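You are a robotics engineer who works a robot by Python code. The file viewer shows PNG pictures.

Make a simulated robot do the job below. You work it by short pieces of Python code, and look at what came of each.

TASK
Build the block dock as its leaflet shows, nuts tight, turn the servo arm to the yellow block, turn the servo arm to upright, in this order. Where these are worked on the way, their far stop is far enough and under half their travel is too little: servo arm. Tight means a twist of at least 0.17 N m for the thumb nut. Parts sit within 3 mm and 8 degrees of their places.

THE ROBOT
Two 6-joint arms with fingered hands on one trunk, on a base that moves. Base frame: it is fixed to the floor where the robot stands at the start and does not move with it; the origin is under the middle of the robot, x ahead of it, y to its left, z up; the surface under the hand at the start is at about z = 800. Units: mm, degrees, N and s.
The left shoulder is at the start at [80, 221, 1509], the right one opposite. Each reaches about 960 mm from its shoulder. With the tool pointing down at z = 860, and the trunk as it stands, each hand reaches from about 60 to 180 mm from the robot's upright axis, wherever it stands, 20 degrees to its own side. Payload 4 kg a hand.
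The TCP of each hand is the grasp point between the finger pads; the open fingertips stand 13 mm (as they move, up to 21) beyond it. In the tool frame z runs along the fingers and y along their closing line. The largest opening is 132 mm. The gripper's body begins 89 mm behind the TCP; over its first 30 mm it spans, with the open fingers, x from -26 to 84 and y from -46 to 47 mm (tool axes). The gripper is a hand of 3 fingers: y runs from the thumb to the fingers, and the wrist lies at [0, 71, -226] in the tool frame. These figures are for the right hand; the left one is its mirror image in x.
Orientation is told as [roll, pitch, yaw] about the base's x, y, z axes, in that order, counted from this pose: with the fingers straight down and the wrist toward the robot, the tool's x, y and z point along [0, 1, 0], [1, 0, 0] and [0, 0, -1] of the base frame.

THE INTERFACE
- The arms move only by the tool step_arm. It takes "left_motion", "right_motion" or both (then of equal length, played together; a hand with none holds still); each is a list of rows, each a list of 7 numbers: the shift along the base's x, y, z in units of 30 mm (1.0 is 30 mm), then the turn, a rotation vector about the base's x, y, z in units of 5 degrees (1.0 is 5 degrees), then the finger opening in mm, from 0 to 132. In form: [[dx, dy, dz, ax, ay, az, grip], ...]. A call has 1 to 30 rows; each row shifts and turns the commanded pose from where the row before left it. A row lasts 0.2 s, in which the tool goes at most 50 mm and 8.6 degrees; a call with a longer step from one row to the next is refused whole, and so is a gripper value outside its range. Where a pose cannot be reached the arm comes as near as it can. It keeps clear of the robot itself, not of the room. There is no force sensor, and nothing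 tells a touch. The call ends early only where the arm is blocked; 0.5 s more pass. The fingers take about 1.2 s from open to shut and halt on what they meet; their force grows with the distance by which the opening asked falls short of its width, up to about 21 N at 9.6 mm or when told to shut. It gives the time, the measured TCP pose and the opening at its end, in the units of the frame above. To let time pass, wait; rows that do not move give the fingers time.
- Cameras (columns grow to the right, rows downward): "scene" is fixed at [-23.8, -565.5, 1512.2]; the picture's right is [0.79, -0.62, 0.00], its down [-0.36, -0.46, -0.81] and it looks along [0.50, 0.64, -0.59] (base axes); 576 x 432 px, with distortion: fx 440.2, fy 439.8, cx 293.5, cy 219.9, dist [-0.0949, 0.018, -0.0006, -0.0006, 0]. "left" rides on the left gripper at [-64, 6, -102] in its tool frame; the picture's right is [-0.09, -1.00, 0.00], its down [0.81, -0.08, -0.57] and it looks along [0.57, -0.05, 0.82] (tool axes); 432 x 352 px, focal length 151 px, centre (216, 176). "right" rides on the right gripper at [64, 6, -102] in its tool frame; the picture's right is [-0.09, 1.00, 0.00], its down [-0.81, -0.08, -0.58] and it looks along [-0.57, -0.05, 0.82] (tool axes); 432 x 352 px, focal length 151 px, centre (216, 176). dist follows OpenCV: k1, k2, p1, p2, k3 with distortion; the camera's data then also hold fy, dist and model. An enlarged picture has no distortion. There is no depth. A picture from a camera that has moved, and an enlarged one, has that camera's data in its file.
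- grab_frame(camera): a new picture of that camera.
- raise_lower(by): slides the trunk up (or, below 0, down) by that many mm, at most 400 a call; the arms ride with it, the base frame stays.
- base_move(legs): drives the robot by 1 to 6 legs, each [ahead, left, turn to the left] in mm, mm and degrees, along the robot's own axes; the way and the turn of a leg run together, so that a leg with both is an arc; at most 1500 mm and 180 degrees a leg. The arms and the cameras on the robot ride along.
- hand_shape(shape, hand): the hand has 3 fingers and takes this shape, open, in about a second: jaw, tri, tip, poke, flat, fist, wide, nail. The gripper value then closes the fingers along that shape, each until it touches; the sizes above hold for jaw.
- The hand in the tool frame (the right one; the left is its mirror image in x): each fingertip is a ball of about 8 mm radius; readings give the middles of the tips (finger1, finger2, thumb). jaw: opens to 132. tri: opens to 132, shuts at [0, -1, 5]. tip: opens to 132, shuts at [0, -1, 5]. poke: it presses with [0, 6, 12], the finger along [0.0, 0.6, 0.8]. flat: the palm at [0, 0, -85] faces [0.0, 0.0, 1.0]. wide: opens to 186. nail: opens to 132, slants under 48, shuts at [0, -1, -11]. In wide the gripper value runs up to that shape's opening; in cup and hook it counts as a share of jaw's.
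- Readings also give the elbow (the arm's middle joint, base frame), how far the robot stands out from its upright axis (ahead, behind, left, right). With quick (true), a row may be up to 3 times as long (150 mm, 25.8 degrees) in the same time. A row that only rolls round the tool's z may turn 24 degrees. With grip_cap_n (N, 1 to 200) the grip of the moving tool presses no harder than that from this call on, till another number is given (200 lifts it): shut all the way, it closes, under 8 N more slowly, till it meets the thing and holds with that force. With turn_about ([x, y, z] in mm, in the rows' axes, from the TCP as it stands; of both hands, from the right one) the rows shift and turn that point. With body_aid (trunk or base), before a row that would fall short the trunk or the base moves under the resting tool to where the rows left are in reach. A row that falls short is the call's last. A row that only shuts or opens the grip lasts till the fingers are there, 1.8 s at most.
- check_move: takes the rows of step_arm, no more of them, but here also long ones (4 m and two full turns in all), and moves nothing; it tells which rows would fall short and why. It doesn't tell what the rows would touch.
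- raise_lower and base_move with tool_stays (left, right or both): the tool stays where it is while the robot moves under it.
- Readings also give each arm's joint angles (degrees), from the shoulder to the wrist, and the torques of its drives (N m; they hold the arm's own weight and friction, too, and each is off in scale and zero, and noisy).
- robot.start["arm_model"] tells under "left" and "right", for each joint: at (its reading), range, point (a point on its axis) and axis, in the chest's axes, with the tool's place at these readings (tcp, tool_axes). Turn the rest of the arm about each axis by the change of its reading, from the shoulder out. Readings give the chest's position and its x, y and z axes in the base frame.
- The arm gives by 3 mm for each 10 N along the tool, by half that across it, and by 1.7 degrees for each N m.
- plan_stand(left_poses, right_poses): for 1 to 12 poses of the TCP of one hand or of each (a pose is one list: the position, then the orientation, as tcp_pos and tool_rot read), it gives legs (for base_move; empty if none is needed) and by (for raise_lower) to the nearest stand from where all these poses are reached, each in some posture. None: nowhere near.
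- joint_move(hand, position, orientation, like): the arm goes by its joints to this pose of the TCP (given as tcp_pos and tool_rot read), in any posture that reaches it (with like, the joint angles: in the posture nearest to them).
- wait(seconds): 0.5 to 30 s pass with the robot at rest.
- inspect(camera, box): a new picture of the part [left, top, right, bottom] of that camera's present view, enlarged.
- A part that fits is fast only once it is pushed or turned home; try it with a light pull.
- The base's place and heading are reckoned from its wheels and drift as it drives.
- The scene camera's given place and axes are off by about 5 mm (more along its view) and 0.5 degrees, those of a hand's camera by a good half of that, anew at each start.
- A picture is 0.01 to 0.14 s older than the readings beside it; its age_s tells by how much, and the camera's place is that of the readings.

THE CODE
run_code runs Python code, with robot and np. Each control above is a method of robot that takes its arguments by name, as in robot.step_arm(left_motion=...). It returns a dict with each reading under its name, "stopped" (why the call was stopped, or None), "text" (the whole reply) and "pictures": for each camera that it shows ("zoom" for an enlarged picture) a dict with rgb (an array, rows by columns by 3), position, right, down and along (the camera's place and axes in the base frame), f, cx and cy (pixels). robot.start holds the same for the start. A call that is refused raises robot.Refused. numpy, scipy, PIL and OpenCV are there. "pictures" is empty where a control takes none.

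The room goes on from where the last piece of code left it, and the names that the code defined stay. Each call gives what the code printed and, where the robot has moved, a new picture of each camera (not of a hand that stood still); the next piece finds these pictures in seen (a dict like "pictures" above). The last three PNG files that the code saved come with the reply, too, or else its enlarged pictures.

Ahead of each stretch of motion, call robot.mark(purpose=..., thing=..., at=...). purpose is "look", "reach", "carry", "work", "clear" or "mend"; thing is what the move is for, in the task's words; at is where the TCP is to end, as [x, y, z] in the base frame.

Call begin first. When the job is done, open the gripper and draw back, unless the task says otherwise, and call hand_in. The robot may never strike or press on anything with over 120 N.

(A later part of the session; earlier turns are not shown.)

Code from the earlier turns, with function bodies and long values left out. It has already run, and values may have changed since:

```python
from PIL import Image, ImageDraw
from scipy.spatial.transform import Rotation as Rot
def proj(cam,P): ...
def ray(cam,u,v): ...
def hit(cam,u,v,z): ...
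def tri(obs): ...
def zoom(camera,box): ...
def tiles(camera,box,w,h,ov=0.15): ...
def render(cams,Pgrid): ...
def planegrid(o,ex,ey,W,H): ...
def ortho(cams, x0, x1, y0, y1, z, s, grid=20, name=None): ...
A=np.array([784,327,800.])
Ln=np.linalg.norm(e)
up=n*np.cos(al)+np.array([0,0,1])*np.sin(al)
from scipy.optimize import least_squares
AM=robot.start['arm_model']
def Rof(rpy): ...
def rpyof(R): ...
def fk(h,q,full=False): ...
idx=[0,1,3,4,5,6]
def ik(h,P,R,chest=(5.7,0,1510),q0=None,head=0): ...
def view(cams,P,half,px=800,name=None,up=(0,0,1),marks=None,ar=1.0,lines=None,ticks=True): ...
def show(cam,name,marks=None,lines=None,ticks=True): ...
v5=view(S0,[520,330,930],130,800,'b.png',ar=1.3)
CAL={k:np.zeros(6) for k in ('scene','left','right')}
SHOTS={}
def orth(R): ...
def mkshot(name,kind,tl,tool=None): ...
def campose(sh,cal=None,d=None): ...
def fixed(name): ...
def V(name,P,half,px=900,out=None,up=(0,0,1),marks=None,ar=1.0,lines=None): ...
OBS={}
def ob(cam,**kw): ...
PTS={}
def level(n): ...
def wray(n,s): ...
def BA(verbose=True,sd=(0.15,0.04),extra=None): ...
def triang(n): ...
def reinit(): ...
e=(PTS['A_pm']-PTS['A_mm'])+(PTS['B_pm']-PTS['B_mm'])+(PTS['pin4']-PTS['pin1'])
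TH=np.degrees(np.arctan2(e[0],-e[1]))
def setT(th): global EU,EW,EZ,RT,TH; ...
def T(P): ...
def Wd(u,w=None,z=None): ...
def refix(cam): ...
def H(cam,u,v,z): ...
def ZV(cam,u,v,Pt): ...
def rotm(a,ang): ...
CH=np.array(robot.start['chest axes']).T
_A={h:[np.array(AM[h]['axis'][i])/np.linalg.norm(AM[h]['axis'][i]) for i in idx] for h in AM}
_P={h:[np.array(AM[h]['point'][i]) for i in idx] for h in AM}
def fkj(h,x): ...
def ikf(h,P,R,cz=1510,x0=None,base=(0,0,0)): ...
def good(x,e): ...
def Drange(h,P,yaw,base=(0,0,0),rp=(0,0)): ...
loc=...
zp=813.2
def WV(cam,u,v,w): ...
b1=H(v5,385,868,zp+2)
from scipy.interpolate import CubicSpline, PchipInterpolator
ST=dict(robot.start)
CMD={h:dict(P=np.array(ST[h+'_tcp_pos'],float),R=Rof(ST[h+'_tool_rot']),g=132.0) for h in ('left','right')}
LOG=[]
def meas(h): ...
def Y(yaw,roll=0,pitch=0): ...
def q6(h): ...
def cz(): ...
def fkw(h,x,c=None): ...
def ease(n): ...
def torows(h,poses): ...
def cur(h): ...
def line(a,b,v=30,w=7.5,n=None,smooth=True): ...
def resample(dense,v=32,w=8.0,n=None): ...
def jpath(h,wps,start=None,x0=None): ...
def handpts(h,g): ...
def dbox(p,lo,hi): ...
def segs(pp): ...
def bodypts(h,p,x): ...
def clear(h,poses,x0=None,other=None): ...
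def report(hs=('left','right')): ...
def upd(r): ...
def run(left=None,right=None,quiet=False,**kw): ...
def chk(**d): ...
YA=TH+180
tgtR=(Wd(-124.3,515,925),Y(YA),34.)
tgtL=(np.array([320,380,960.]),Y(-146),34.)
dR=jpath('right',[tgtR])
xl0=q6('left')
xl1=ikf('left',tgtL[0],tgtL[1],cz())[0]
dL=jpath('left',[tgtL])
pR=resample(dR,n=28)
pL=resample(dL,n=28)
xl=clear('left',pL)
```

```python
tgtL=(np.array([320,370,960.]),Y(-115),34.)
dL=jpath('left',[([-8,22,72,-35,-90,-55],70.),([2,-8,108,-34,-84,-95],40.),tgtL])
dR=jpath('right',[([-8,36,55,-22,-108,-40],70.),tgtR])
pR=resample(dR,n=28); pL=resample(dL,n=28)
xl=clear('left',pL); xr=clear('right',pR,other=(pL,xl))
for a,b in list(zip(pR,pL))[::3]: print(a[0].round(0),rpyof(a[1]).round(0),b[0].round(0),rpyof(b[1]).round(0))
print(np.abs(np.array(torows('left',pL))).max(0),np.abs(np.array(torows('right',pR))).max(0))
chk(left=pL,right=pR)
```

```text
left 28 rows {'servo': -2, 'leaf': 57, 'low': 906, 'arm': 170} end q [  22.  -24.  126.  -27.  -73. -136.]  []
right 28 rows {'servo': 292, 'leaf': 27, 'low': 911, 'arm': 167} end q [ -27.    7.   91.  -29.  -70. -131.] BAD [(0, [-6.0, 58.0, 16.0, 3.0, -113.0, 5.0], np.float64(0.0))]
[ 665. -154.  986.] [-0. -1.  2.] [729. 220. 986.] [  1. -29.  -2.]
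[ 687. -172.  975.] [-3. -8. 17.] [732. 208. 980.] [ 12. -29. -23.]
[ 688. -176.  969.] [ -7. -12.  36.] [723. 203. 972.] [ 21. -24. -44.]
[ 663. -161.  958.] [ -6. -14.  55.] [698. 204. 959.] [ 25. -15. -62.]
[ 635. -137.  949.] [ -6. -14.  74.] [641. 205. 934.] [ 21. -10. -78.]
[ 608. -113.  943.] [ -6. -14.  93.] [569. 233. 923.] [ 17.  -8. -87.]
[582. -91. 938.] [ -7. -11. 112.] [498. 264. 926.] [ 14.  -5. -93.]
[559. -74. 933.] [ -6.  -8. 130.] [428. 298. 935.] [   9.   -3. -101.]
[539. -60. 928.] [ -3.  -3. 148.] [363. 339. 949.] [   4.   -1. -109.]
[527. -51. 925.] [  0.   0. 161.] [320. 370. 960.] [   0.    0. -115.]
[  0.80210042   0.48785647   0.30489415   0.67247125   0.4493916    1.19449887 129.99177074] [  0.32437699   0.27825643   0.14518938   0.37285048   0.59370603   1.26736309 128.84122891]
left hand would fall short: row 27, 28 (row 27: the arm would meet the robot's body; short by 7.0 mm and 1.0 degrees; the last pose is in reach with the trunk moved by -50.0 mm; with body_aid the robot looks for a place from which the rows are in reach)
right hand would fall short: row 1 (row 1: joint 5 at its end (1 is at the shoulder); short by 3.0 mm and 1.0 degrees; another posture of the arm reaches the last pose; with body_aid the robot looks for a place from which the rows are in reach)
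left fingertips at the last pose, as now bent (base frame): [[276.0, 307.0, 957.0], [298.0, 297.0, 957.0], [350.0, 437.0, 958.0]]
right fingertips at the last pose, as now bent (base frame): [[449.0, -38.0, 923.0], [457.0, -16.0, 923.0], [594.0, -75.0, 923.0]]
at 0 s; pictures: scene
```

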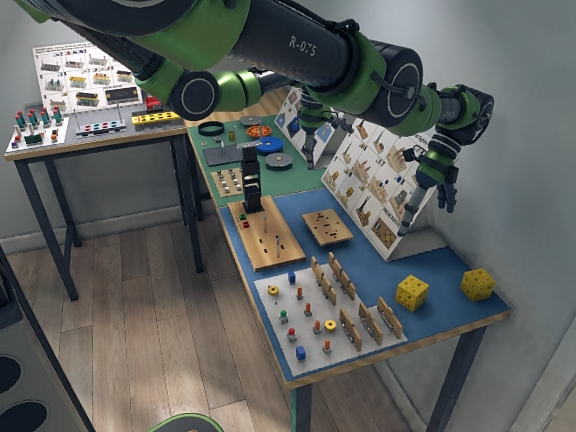

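```python
tgtL=(np.array([365,400,945.]),Y(-110),34.)
dL=jpath('left',[([-12,18,78,-33,-88,-50],70.),([-4,-10,110,-34,-84,-92],40.),tgtL])
dR=jpath('right',[([-6.5,52,26,1,-108,3],120.),([-8,33,58,-22,-103,-42],70.),tgtR])
pR=resample(dR,n=28); pL=resample(dL,n=28)
xl=clear('left',pL); xr=clear('right',pR,other=(pL,xl))
for a,b in list(zip(pR,pL))[::3]: print(a[0].round(0),rpyof(a[1]).round(0),b[0].round(0),rpyof(b[1]).round(0))
chk(left=pL,right=pR)
```

```text
left 28 rows {'servo': 39, 'leaf': 55, 'low': 910, 'arm': 149} end q [  23.  -15.  116.  -29.  -74. -132.]  []
right 28 rows {'servo': 292, 'leaf': 15, 'low': 911, 'arm': 152} end q [ -27.    7.   91.  -29.  -70. -131.]  []
[ 668. -151.  983.] [-0. -2.  0.] [729. 218. 986.] [  1. -29.  -2.]
[ 701. -158.  959.] [ -2. -15.  12.] [732. 191. 981.] [ 12. -32. -23.]
[ 699. -169.  956.] [ -8. -18.  32.] [722. 170. 975.] [ 23. -28. -46.]
[ 677. -166.  951.] [ -9. -16.  52.] [692. 158. 963.] [ 29. -20. -66.]
[ 646. -145.  942.] [ -8. -16.  71.] [627. 163. 940.] [ 26. -14. -81.]
[ 616. -120.  937.] [ -8. -14.  91.] [553. 190. 928.] [ 22. -10. -89.]
[588. -97. 933.] [ -8. -12. 110.] [481. 224. 929.] [ 17.  -6. -96.]
[562. -78. 929.] [ -6.  -8. 129.] [429. 281. 937.] [   9.   -3. -106.]
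[540. -61. 927.] [ -3.  -3. 148.] [392. 352. 943.] [   3.   -1. -109.]
[527. -51. 925.] [  0.   0. 161.] [365. 400. 945.] [   0.    0. -110.]
every row is in reach
left fingertips at the last pose, as now bent (base frame): [[327.0, 334.0, 942.0], [350.0, 325.0, 942.0], [389.0, 470.0, 942.0]]
right fingertips at the last pose, as now bent (base frame): [[449.0, -38.0, 923.0], [457.0, -15.0, 923.0], [594.0, -75.0, 923.0]]
at 0 s; pictures: scene
```

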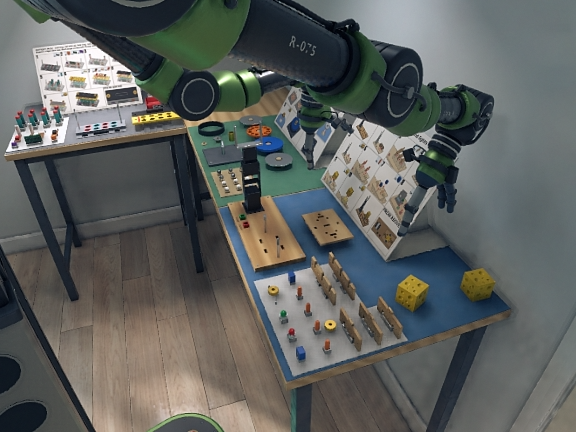

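```python
dR=jpath('right',[([-8,51,28,1,-109,3],120.),([-12,28,66,-22,-105,-42],60.),tgtR])
pR=resample(dR,n=28)
xr=clear('right',pR,other=(pL,xl))
t=robot.check_move(left_motion=torows('left',pL),right_motion=torows('right',pR))['text']; print(t[:200])
if 'every row' in t:
    robot.mark(purpose='reach',thing='long rib',at=[527,-51,838])
    r=run(left=pL,right=pR); print(r['text'])
```

```text
right 28 rows {'servo': 292, 'leaf': -6, 'low': 911, 'arm': 113} end q [ -27.    7.   91.  -29.  -70. -131.]  []
every row is in reach
left fingertips at the last pose, as now bent (base frame): [[327.0, 334.0, 942.0], [350.0, 325.0, 942.0], [389.0, 470.0, 942.0]]
right fingertips at the last pose, as now bent (
left T [-494.97  212.8   945.  ] err [ 2.26 -1.65  0.  ] [ 0.09 -0.4  -0.2 ] rot [0.1, -0.4, -110.2] gap 34.6 cz 1509.8 t 6.9
right T [-121.09  511.81  927.6 ] err [ 3.21 -3.19  2.6 ] [ 1.    0.2  -0.15] rot [-0.2, 1.0, 160.8] gap 35.4 cz 1509.8 t 6.9
clock: 6.9
left_tcp_pos: [362.7, 398.4, 945.0]
left_tool_rot: [0.1, -0.4, -110.2]
left_finger_gap: 34.6
left_shape: jaw
left_fingertips: [[-12.3, 25.7, 5.1], [11.5, 24.9, 6.2], [-0.3, -25.4, 4.5]]
left_joint angles: [23.5, -15.0, 0.0, 117.4, -28.7, -74.5, -132.8]
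left_joint torques: [-0.74, 4.03, 0.3, 9.11, -0.56, 0.27, -0.33]
left_elbow: [27.0, 196.8, 1136.9]
right_tcp_pos: [523.3, -52.6, 927.6]
right_tool_rot: [-0.2, 1.0, 160.8]
right_finger_gap: 35.4
right_shape: jaw
right_fingertips: [[12.1, 25.0, 5.7], [-11.7, 24.7, 5.5], [0.3, -25.7, 4.2]]
right_joint angles: [-27.5, 5.5, 0.0, 93.0, -30.5, -70.4, -130.0]
right_joint torques: [-0.2, 9.54, 1.87, 8.43, -0.53, 0.26, -0.19]
right_elbow: [147.4, -186.5, 1139.6]
left joints allow a turn about the tool's z of: [30.0, -60.0]
right joints allow a turn about the tool's z of: [80.0, -30.0]
trunk travel left (down, up): [-762.0, 78.0]
robot x, y, heading: [0.0, 0.4, -0.2]
stands out: [590.0, 290.0, 466.0, 317.0]
chest position: [2.5, 0.6, 1509.8]
chest axes: [[1.0, 0.0, -0.0015], [0.0, 1.0, -0.0006], [0.0015, 0.0006, 1.0]]
at 7 s; pictures: scene, right, left
```

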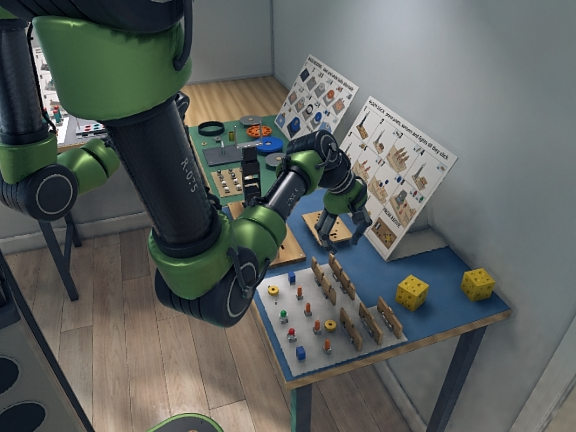

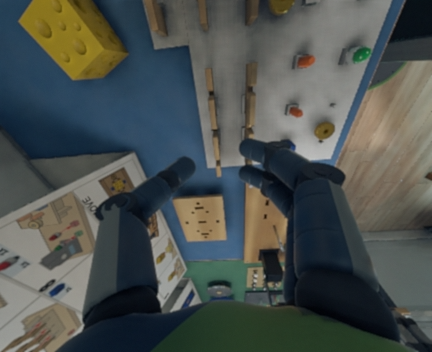

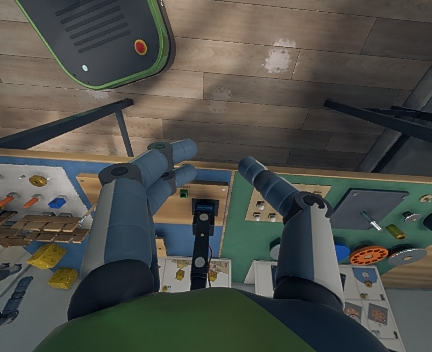

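```python
def shot(name,kind,box=None,w=None):
    if kind=='scene':
        w=w or 96; tl=tiles('scene',box,w,w*0.75)
    else:
        w=w or 72; tl=tiles(kind,box or [0,0,432,290],w,round(w*352/432))
    return mkshot(name,kind,tl,tool=None if kind=='scene' else meas(kind))
shot('S1','scene',[310,90,470,270])
G=planegrid(A+up*330,e/np.linalg.norm(e)/3.2,-up/3.2,int(Ln*3.2),int(330*3.2))
Image.fromarray(render(SHOTS['S1']['tiles'],G)).save('leaf.png')
a=robot.start['pictures']['scene']['rgb'].astype(int); b=seen['scene']['rgb'].astype(int)
Image.fromarray(np.clip(np.abs(a-b)*3,0,255).astype(np.uint8)).resize((1152,864)).save('diff.png')
```

```text
at 7 s; pictures: leaf.png, diff.png
```

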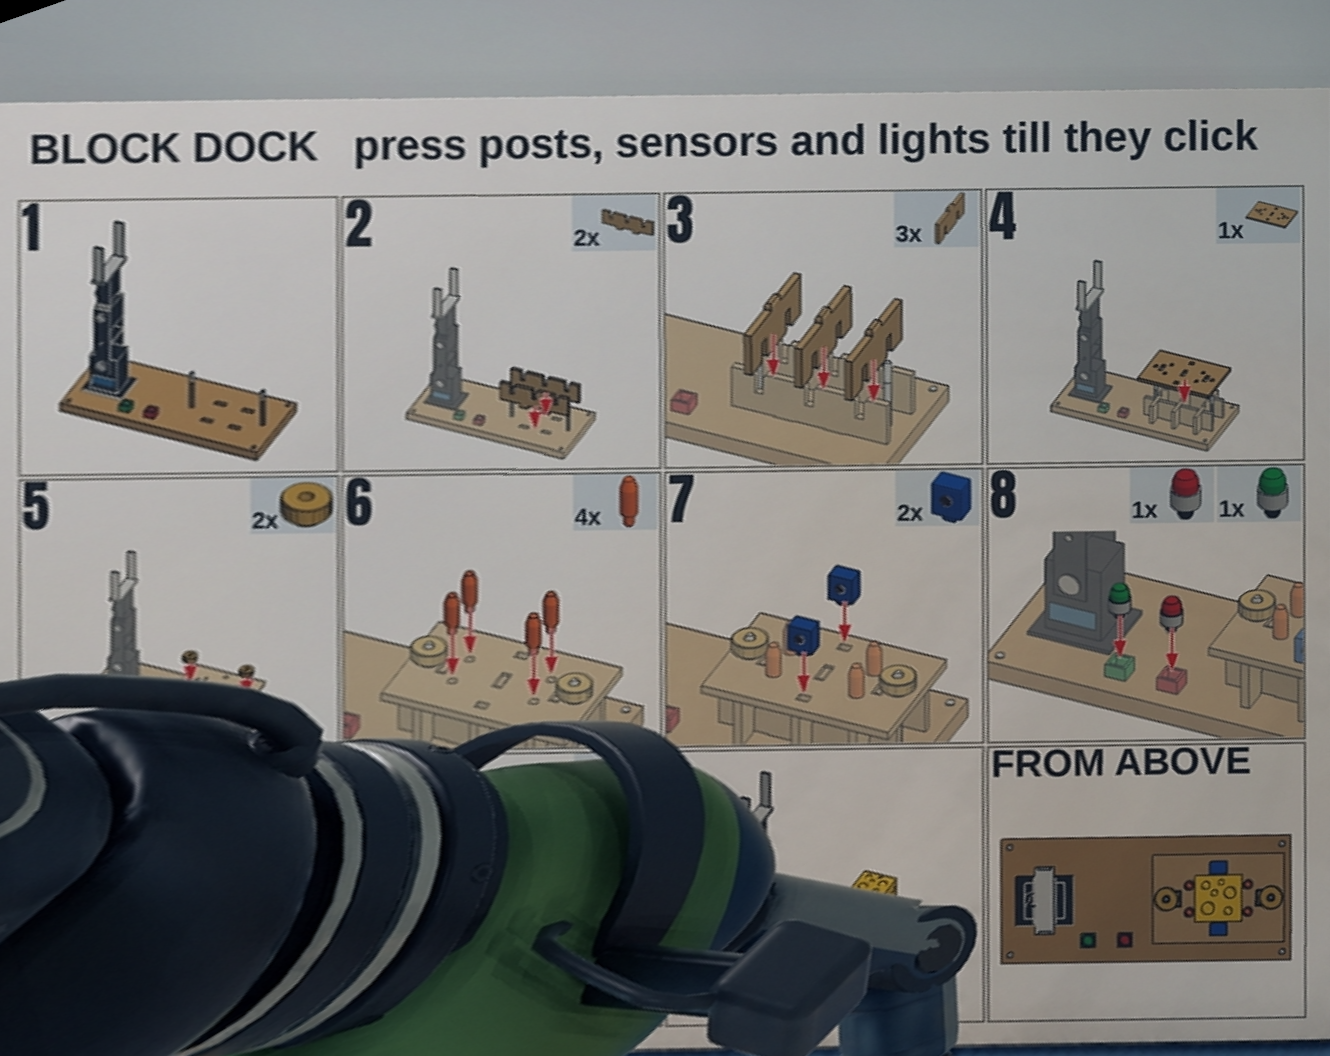

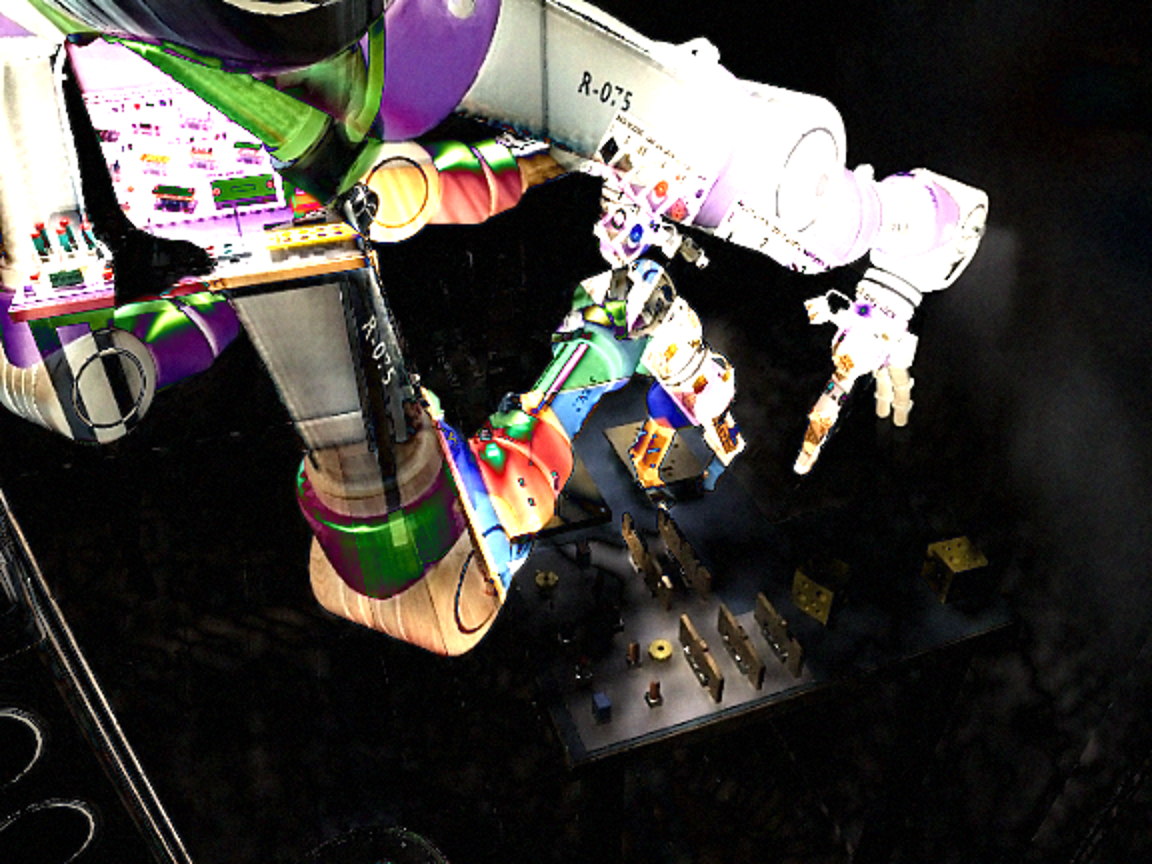

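```python
shot('R1','right');shot('L1','left')
a1=V('R1',Wd(-115,490,835),80,1000,'a.png',up=-EU)
a2=V('R1',Wd(-314,560,828),75,1000,'b.png',up=-EU)
a3=V('L1',Wd(-330,400,815),130,1200,'c.png',up=EW,ar=0.8)
```

```text
at 7 s; pictures: a.png, b.png, c.png
```

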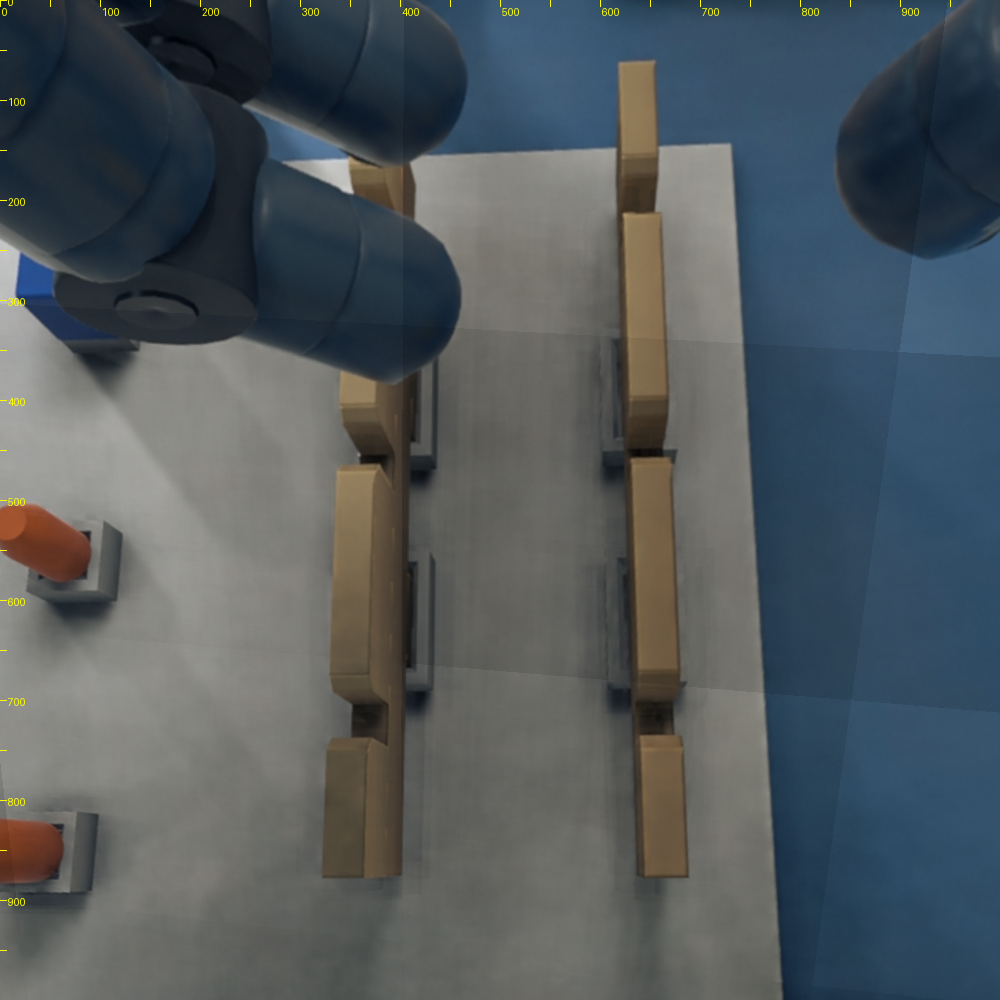

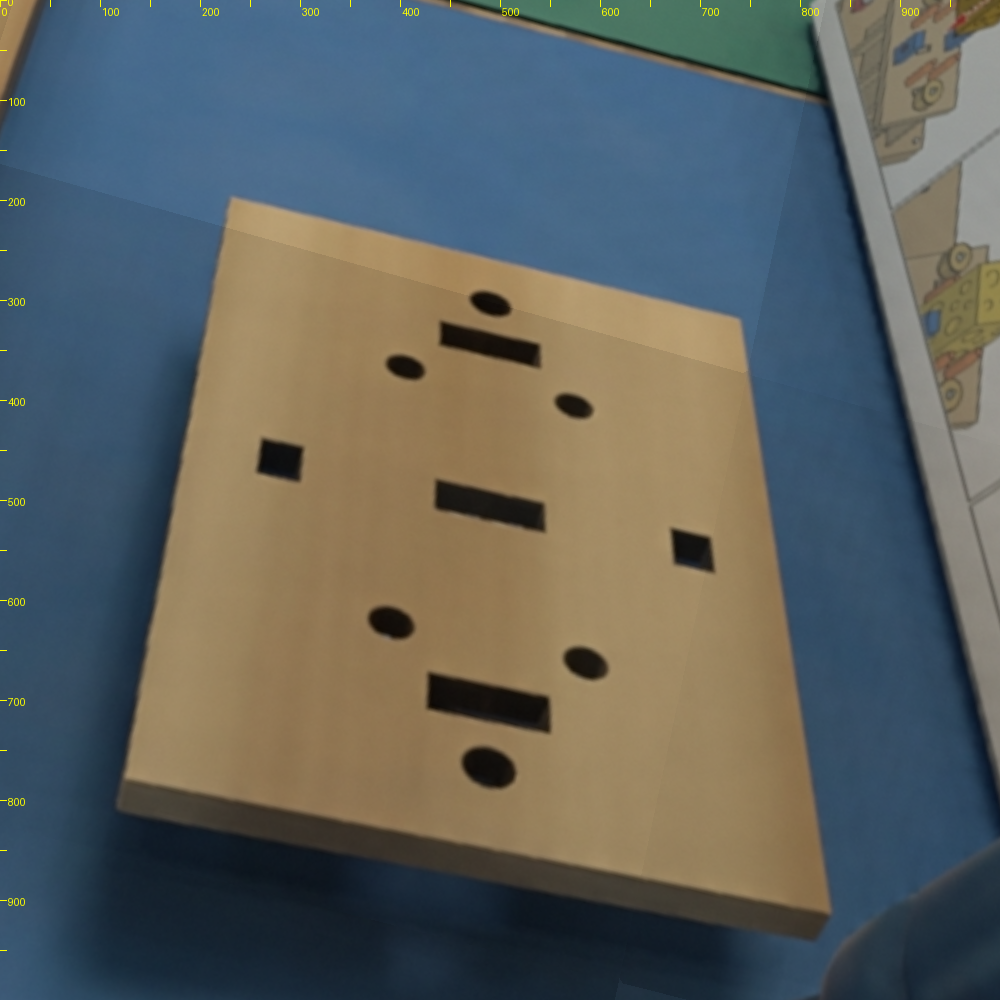

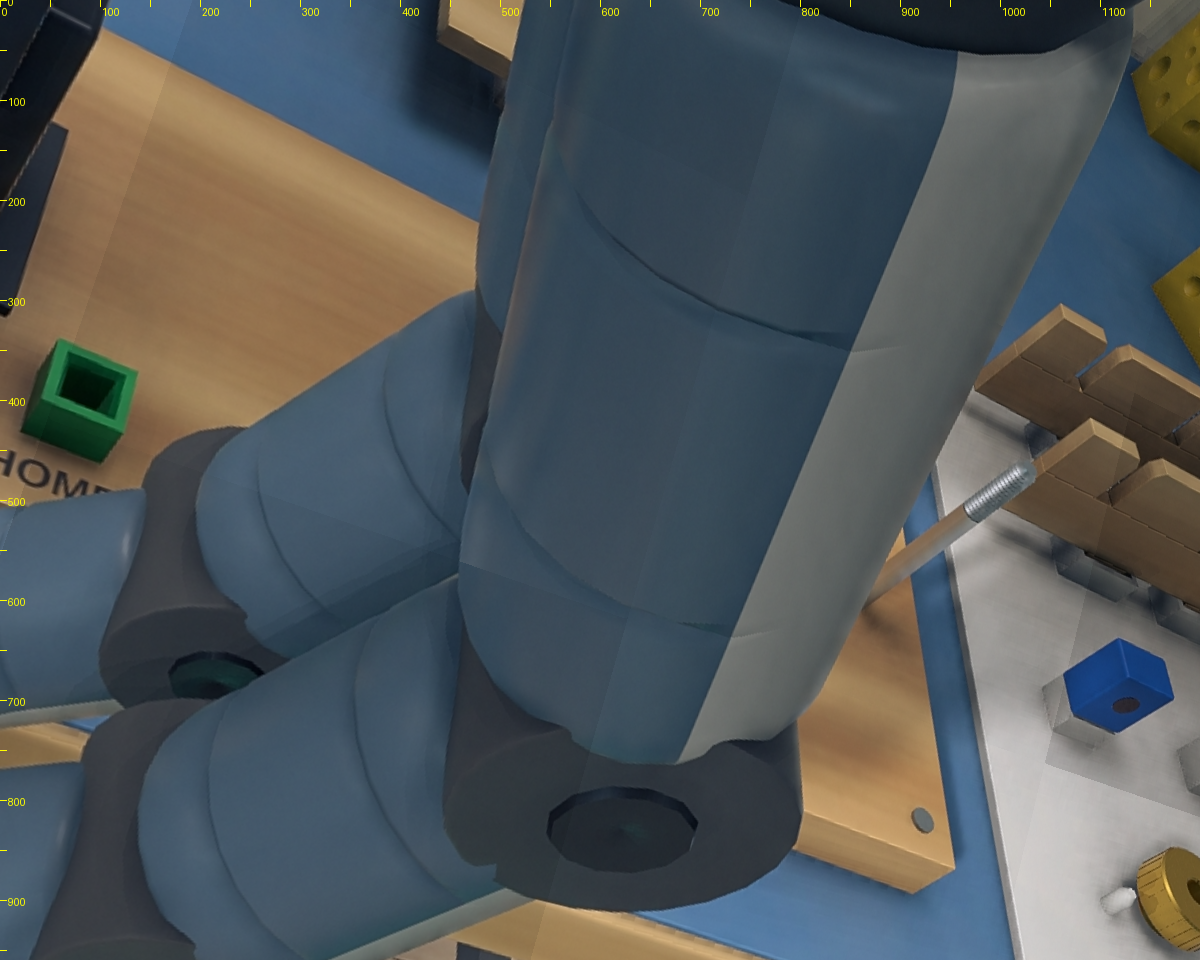

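```python
ob(a1,B_mm=(619,62),B_mp=(655,61),B_pm=(639,877),B_pp=(689,877),A_pm=(322,877),A_pp=(366,877),pin1=(10,523))
ob(a2,D_mm=(231,197),D_mp=(741,319),D_pm=(124,778),D_pp=(831,913),D_bL=(490,303),D_h2=(405,367),D_h1=(574,405),D_c=(490,505),D_sm=(280,459),D_sp=(692,550),D_h4=(391,622),D_h3=(586,663),D_bR=(489,767))
ob(a3,sockG=(89,381),rv_pm=(922,819),P_pm=(955,868),A_mm=(1090,418),B_mm=(1061,304))
b1=V('R1',Wd(-50,400,820),120,1100,'a.png',up=-EU)
b2=V('L1',Wd(-120,410,820),110,1100,'b.png')
b3=V('S1',meas('right')[0]+[0,0,50],110,900,'c.png')
```

```text
at 7 s; pictures: a.png, b.png, c.png
```

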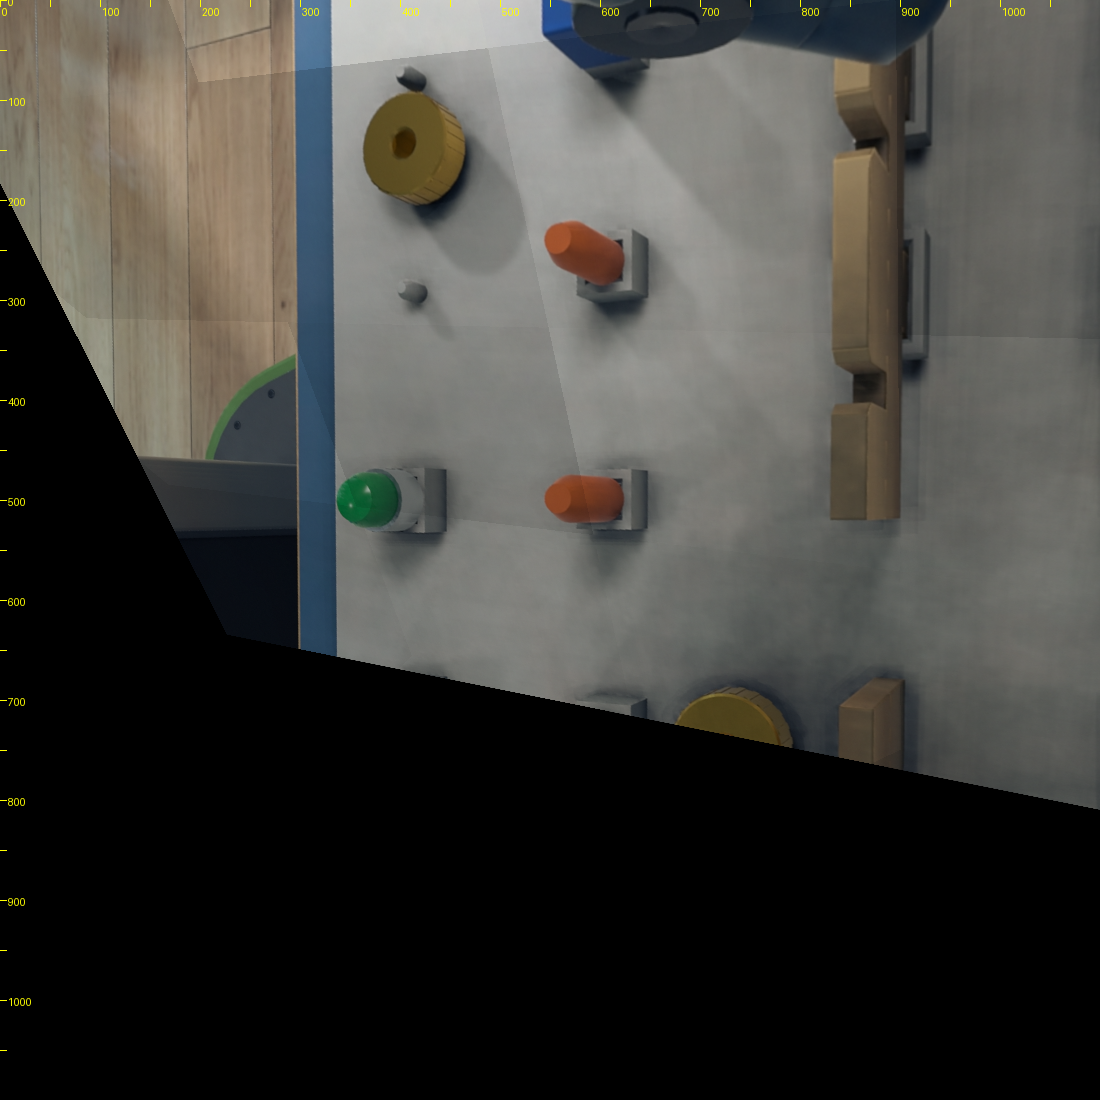

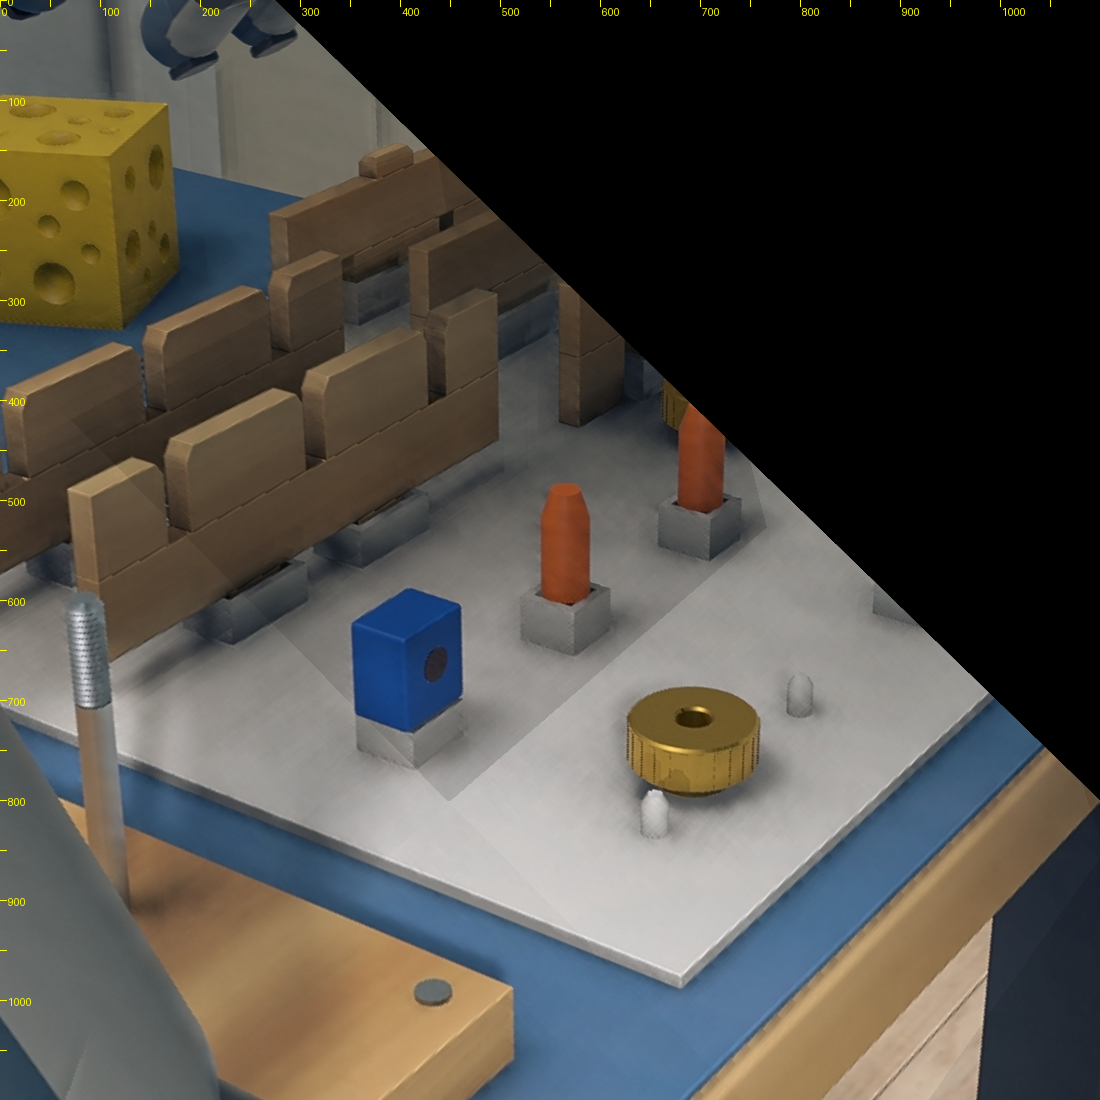

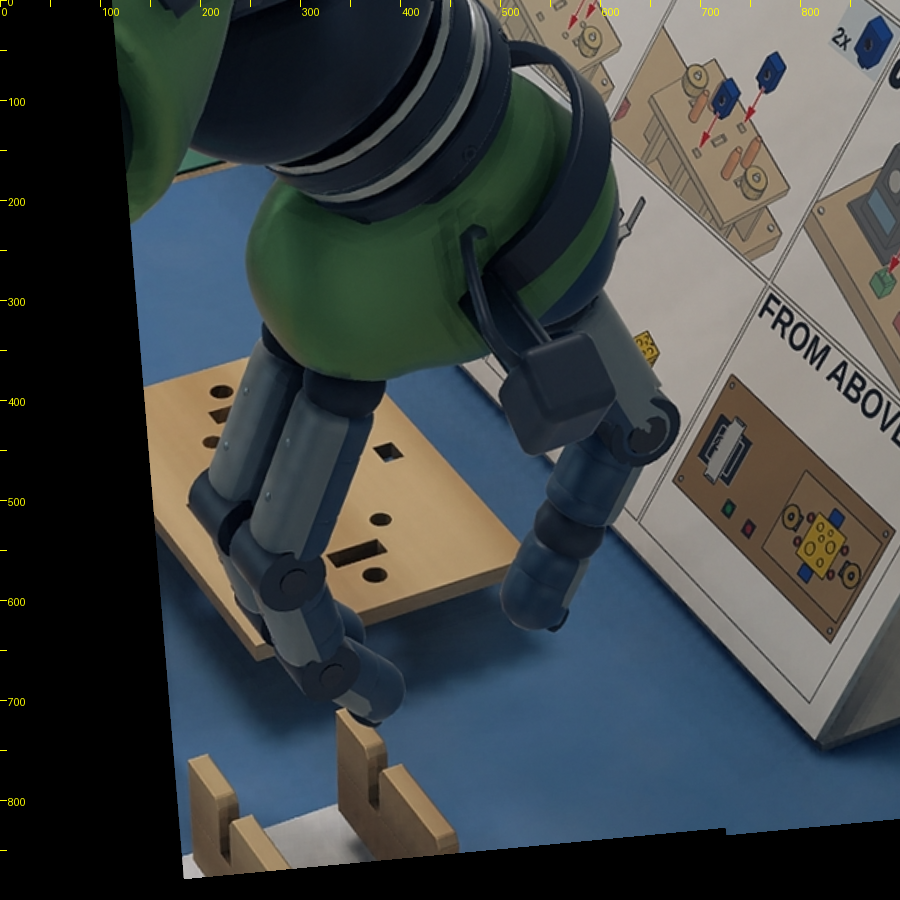

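```python
ob(b1,nut1=(404,143),pin1=(558,240),pin2=(558,498),C1_mm=(839,706),C1_mp=(872,706))
ob(b2,nut1=(694,717),pin1=(565,489),A_mm=(91,498),A_mp=(68,489),rv_pm=(433,991),P_pm=(514,988),C3_mm=(286,219),C3_mp=(270,214),C2_mm=(427,254),C2_mp=(410,248))
reinit(); sg=BA()
for n in sorted(PTS): print(n,T(PTS[n]).round(1),sg[n].round(1))
def toolhit(cam,u,v,ax,val,h='right',pose=None):
    P,R=pose or meas(h); c=refix(cam); p=R.T@(c['position']-P); d=R.T@ray(c,u,v); return p+d*(val-p[ax])/d[ax]
for n,uv,x in [('dip',(332,677),22),('pip',(294,582),22),('base',(345,390),12),('tip',(375,692),12),('thumb pip',(648,434),11),('thumb dip',(570,535),0),('thumb tip',(535,596),0)]: print(n,toolhit(b3,*uv,0,x).round(1))
print('dip in hand cam',toolhit(a1,155,309,0,22).round(1),toolhit(a1,178,62,0,-2).round(1))
```

```text
scene [ 0.08 -1.94 -2.45  0.43  0.43  0.5 ] +- [1.93 2.05 1.58 0.09 0.1  0.08]
left [-0.1  -0.23 -1.07 -0.06 -0.25 -0.14] +- [0.91 1.03 1.51 0.14 0.09 0.08]
right [-1.65  0.49  1.79 -0.    0.35  0.15] +- [0.39 1.02 1.43 0.1  0.08 0.08]
rms 0.331 worst [(('B_mm', 'L1'), np.float64(2.87)), (('A_mm', 'L1'), np.float64(0.66)), (('B_pm', 'R0'), np.float64(0.6)), (('nut1', 'L1'), np.float64(0.44)), (('C3_pm', 'R0'), np.float64(0.44)), (('C2_mm', 'L1'), np.float64(0.39))]
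shot d {'L0': [-0.0, 0.01, -0.02, 0.0, 0.0, 0.0], 'L1': [-0.0, -0.01, 0.01, -0.0, -0.01, -0.01], 'R0': [0.0, -0.02, 0.03, 0.0, 0.01, 0.01], 'R1': [-0.01, 0.02, -0.02, -0.0, 0.0, -0.0]}
A_mm [-188.6  466.3  845.6] [0.3 0.4 1.8]
A_mp [-188.5  472.   845.6] [0.3 0.4 1.8]
A_pm [-58.1 466.3 845.6] [0.3 0.3 1.8]
A_pp [-58.1 472.2 845.6] [0.3 0.3 1.8]
B_mm [-189.1  511.8  845.7] [0.3 0.3 1.8]
B_mp [-188.8  517.5  845.6] [0.3 0.3 1.8]
B_pm [-58.1 510.9 845.6] [0.3 0.3 1.8]
B_pp [-58.2 517.2 845.6] [0.3 0.3 1.8]
C1_mm [-24.8 466.3 836.3] [0.4 0.3 1.8]
C1_mp [-24.9 471.9 836.2] [0.3 0.3 1.8]
C1_pm [ 65.  466.5 836.3] [0.5 0.4 1.8]
C1_pp [ 65.5 472.2 836.3] [0.5 0.4 1.8]
C2_mm [-24.8 511.4 836.2] [0.3 0.3 1.8]
C2_mp [-24.6 517.2 836.3] [0.3 0.3 1.8]
C2_pm [ 65.3 511.5 836.3] [0.5 0.4 1.8]
C2_pp [ 65.8 517.3 836.3] [0.5 0.4 1.8]
C3_mm [-24.8 556.7 836.2] [0.3 0.3 1.8]
C3_mp [-24.7 562.4 836.3] [0.3 0.3 1.8]
C3_pm [ 65.3 556.7 836.3] [0.4 0.4 1.8]
C3_pp [ 65.6 562.4 836.3] [0.4 0.4 1.8]
D_bL [-368.8  559.8  827.4] [0.6 0.6 1.9]
D_bR [-260.2  559.8  827.4] [0.6 0.6 1.9]
D_c [-314.7  559.9  827.4] [0.6 0.6 1.9]
D_h1 [-344.9  573.8  827.4] [0.6 0.6 1.9]
D_h2 [-344.9  545.8  827.4] [0.6 0.6 1.9]
D_h3 [-284.2  573.9  827.4] [0.6 0.6 1.9]
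D_h4 [-284.2  545.7  827.4] [0.6 0.6 1.9]
D_mm [-382.6  513.8  827.4] [0.6 0.7 1.9]
D_mp [-382.7  605.8  827.4] [0.7 0.6 1.9]
D_pm [-246.2  513.5  827.4] [0.5 0.6 1.9]
D_pp [-246.2  605.9  827.4] [0.6 0.5 1.9]
D_sm [-314.5  527.8  827.4] [0.6 0.7 1.9]
D_sp [-314.6  591.9  827.3] [0.6 0.6 1.9]
P_pm [-230.8  338.7  811.8] [0.4 0.5 1.8]
P_pp [-230.9  468.7  811.8] [0.5 0.5 1.8]
nut1 [-147.1  357.9  813.5] [0.3 0.5 1.8]
nut2 [ -9.1 437.8 813.4] [0.4 0.4 1.8]
pin1 [-114.1  408.9  833.5] [0.3 0.4 1.8]
pin2 [-62.  408.8 833.5] [0.4 0.4 1.8]
pin3 [ -9.7 408.7 833.5] [0.5 0.4 1.8]
pin4 [ 42.7 408.8 833.4] [0.5 0.4 1.8]
rv_pm [-239.8  347.6  812.8] [0.4 0.5 1.8]
rv_pp [-239.7  460.   812.8] [0.5 0.5 1.8]
sl_mm [-327.   381.7  811.8] [0.5 0.7 1.8]
sl_mp [-327.5  426.1  811.8] [0.5 0.6 1.8]
sl_pm [-284.8  381.7  811.8] [0.5 0.6 1.8]
sl_pp [-284.7  425.8  811.8] [0.5 0.6 1.8]
sockG [-441.2  361.3  822.2] [0.5 0.6 1.9]
sockR [-403.   361.2  822.2] [0.6 0.7 1.9]
dip [ 22.   43.6 -11.4]
pip [ 22.   52.4 -44.1]
base [ 12.   32.5 -86.6]
tip [12.  27.5  7.2]
thumb pip [ 11.  -50.5 -44.2]
thumb dip [  0.  -34.6 -11. ]
thumb tip [  0.  -24.5   4.9]
dip in hand cam [ 22.   38.1 -18.2] [ -2.   39.6 -14. ]
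at 7 s; pictures: none, as the robot has not moved
```

```python
del OBS[('B_mm','L1')]; del OBS[('A_mm','R0')if ('A_mm','R0') in OBS else ('B_pm','R0')]
def tipsw(h,st=None):
    st=st or ST; P=np.array(st[h+'_tcp_pos']);R=Rof(st[h+'_tool_rot']); return np.array(st[h+'_fingertips'])@R.T+P
def sphere(c,cam,r=8):
    d=c-cam['position']; D=np.linalg.norm(d); d/=D; a=np.cross(d,[0.3,0.2,1]);a/=np.linalg.norm(a);b=np.cross(d,a); t=np.linspace(0,2*np.pi,40)[:,None]
    return c-d*r*r/D+r*np.sqrt(1-r*r/D/D)*(a*np.cos(t)+b*np.sin(t))
for nm,h,out in (('R1','right','a.png'),('L1','left','b.png'),('S1','right','c.png')):
    c0=fixed(nm)[0]; P,R=meas(h)
    c=V(nm,P+R@[0,0,3],50,1000,out,up=-R[:,0]*(1 if h=='right' else -1) if nm!='S1' else (0,0,1),ar=0.6,lines=[sphere(t,c0) for t in tipsw(h)])
    globals()['t_'+nm]=c
```

```text
at 7 s; pictures: a.png, b.png, c.png
```

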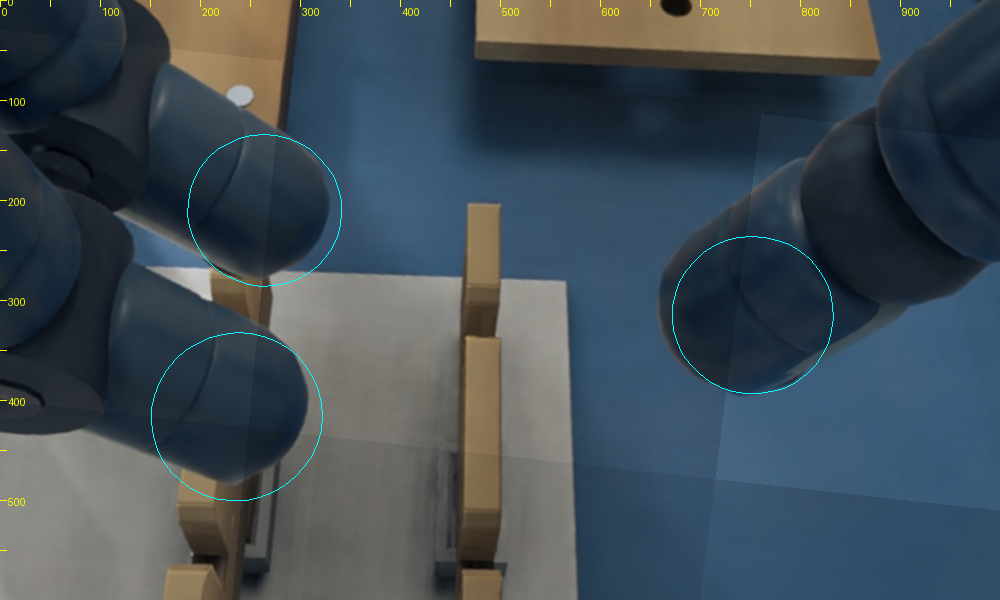

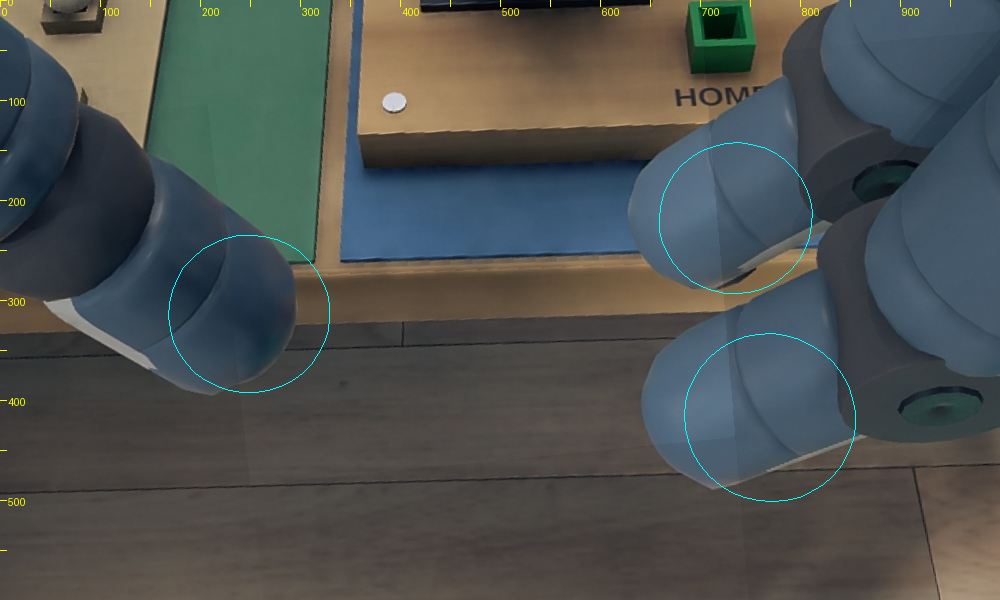

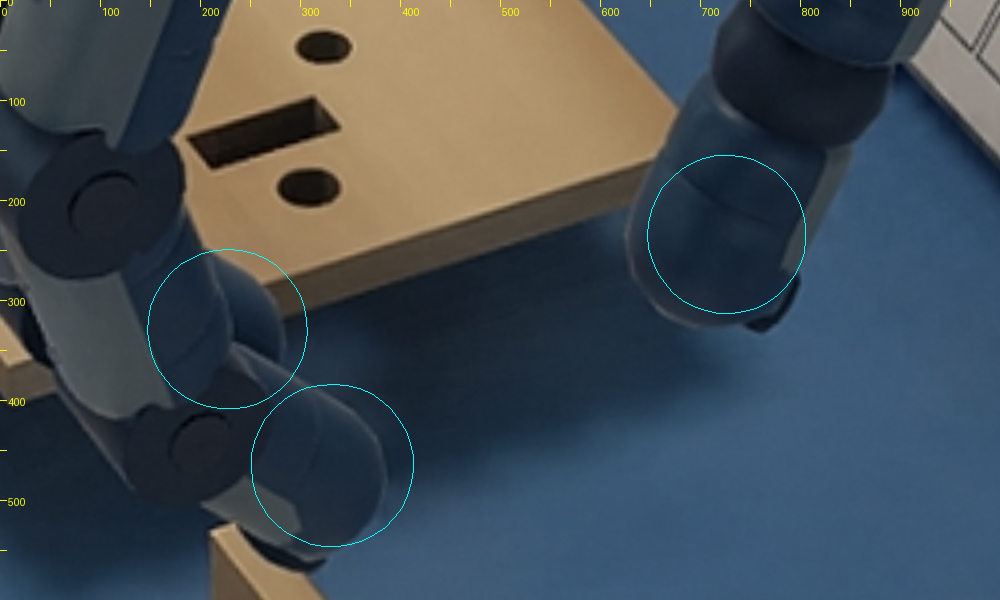

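```python
KNOWN=[]  # (shot, dcam, tool-frame point or world point, sigma)
def kn(cam,Pw,u,v,sig=0.5): KNOWN.append((cam['shot'],cam['Rphys'].T@ray(cam,u,v),np.array(Pw,float),sig))
def tw(h,p): P,R=meas(h); return P+R@np.array(p,float)
kn(t_R1,tw('right',[-12,24.9,5.6]),253,202);kn(t_R1,tw('right',[12,24.9,5.6]),223,399);kn(t_R1,tw('right',[0,-25.6,4.3]),742,310)
kn(t_L1,tw('left',[0,-25.5,4.4]),214,310);kn(t_L1,tw('left',[12,25.2,5.6]),705,212);kn(t_L1,tw('left',[-12,25.2,5.6]),727,403)
kn(t_S1,tw('right',[12,24.9,5.6]),306,478,0.7);kn(t_S1,tw('right',[0,-25.6,4.3]),707,243,0.7)
def BA(verbose=True,sd=(0.15,0.04),extra=None):
    names=sorted({n for n,s in OBS}); cnt={n:sum(1 for k in OBS if k[0]==n) for n in names}
    okl={level(n) for n in names if cnt[n]>1}-{None}
    names=[n for n in names if cnt[n]>1 or level(n) in okl]
    shots=sorted({s for n,s in OBS if SHOTS[s]['kind']!='scene'}); kinds=['scene','left','right']
    keys=[k for k in OBS if k[0] in names]; ni={n:i for i,n in enumerate(names)}
    x0=np.r_[np.concatenate([CAL[k] for k in kinds]),np.concatenate([SHOTS[s]['d'] for s in shots]),np.concatenate([PTS[n] for n in names])]
    o=18+6*len(shots); alls=sorted({k[1] for k in keys})
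    grp={s:[k for k in keys if k[1]==s] for s in alls}
    D={s:np.array([OBS[k] for k in grp[s]]) for s in alls}; I={s:[ni[k[0]] for k in grp[s]] for s in alls}
    lv={l:[ni[n] for n in names if level(n)==l] for l in okl}
    def f(x,detail=False):
        P=x[o:].reshape(-1,3); r=[]; det={}
        for s in alls:
            sh=SHOTS[s]; k=kinds.index(sh['kind']); d=x[18+6*shots.index(s):24+6*shots.index(s)] if s in shots else np.zeros(6)
            p,R=campose(sh,x[6*k:6*k+6],d); v=P[I[s]]-p; dist=np.linalg.norm(v,axis=1)
            e=np.cross(v,D[s]@R.T); sig=0.22 if sh['kind']=='scene' else 0.08+dist[:,None]*0.0006
            r.append((e/sig).ravel())
            if detail:
                for kk,ee in zip(grp[s],e): det[kk]=np.linalg.norm(ee)
        for j,(s,dc,Pw,sig) in enumerate(KNOWN):
            sh=SHOTS[s]; k=kinds.index(sh['kind']); p,R=campose(sh,x[6*k:6*k+6],np.zeros(6)); e=np.cross(Pw-p,R@dc); r.append(e/sig)
            if detail: det[('tip%d'%j,s)]=np.linalg.norm(e)
        if detail: return det
        r.append(x[:6]/np.array([4,4,7,.4,.4,.4])); r.append(x[6:12]/np.array([2,2,3,.25,.25,.25])); r.append(x[12:18]/np.array([2,2,3,.25,.25,.25]))
        r.append((x[18:o].reshape(-1,6)/np.array([sd[0]]*3+[sd[1]]*3)).ravel())
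        for l,ii in lv.items(): r.append((P[ii,2]-P[ii,2].mean())/0.15)
        if extra: r.append(extra({n:P[i] for n,i in ni.items()}))
        return np.concatenate(r)
    s=least_squares(f,x0,max_nfev=8); s=least_squares(f,s.x,loss='soft_l1',f_scale=2.0,max_nfev=15); x=s.x
    for i,k in enumerate(kinds): CAL[k]=x[6*i:6*i+6].copy()
    for i,sn in enumerate(shots): SHOTS[sn]['d']=x[18+6*i:24+6*i].copy()
    for n,i in ni.items(): PTS[n]=x[o+3*i:o+3*i+3].copy()
    det=f(x,True); cov=np.linalg.pinv(s.jac.T@s.jac); sg=np.sqrt(np.diag(cov))
    if verbose:
        for i,k in enumerate(kinds): print(k,CAL[k].round(2),'+-',sg[6*i:6*i+6].round(2))
        print('rms',np.sqrt(np.mean(np.square(list(det.values())))).round(3),'worst',[(k,round(float(v),2)) for k,v in sorted(det.items(),key=lambda a:-a[1])[:8]])
        print('shot d',{sn:SHOTS[sn]['d'].round(2).tolist() for sn in shots[-6:]})
    return {n:sg[o+3*i:o+3*i+3] for n,i in ni.items()}
reinit(); sg=BA(sd=(0.25,0.08))
def pp(*pre):
    for n in sorted(PTS):
        if n.startswith(pre): print(n,T(PTS[n]).round(2),sg.get(n,np.zeros(3)).round(1))
pp('A_','B_','sl_','P_','pin1','D_c')
```

```text
scene [ 2.51 -0.79 -0.09  0.5   0.36  0.42] +- [1.77 1.57 1.6  0.08 0.09 0.09]
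left [-3.6  -1.29 -1.72 -0.39  0.04 -0.06] +- [0.42 0.51 0.84 0.16 0.1  0.1 ]
right [-2.4  -0.04  1.63 -0.11  0.33  0.08] +- [0.34 0.38 0.56 0.1  0.11 0.09]
rms 0.325 worst [(('tip6', 'S1'), 1.81), (('tip1', 'R1'), 1.34), (('tip5', 'L1'), 1.21), (('tip7', 'S1'), 0.98), (('tip3', 'L1'), 0.85), (('tip4', 'L1'), 0.58), (('tip0', 'R1'), 0.57), (('A_mm', 'L1'), 0.51)]
shot d {'L0': [0.27, 0.06, -0.04, 0.01, 0.08, 0.09], 'L1': [0.08, 0.13, 0.06, -0.11, 0.02, -0.1], 'R0': [0.38, 0.08, 0.12, -0.04, 0.17, 0.03], 'R1': [-0.02, 0.1, -0.14, -0.01, -0.02, -0.01]}
A_mm [-187.88  467.23  846.58] [0.4 0.4 0.6]
A_mp [-187.76  472.88  846.59] [0.4 0.4 0.6]
A_pm [-57.86 467.48 846.52] [0.4 0.4 0.6]
A_pp [-57.84 473.38 846.47] [0.4 0.4 0.6]
B_mm [-188.3   512.48  846.58] [0.3 0.4 0.6]
B_mp [-188.12  518.3   846.53] [0.4 0.4 0.6]
B_pm [-57.91 511.75 846.6 ] [0.4 0.4 0.6]
B_pp [-57.97 518.18 846.54] [0.4 0.3 0.6]
D_c [-314.66  560.81  827.81] [0.6 0.6 0.8]
P_pm [-229.96  339.95  812.66] [0.4 0.5 0.6]
P_pp [-230.41  469.7   812.66] [0.5 0.5 0.6]
pin1 [-113.6   410.2   834.19] [0.4 0.4 0.6]
sl_mm [-326.11  382.73  812.66] [0.5 0.7 0.6]
sl_mp [-326.79  427.04  812.66] [0.6 0.7 0.6]
sl_pm [-284.    382.82  812.66] [0.5 0.6 0.6]
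sl_pp [-284.03  426.8   812.66] [0.5 0.6 0.6]
at 7 s; pictures: none, as the robot has not moved
```

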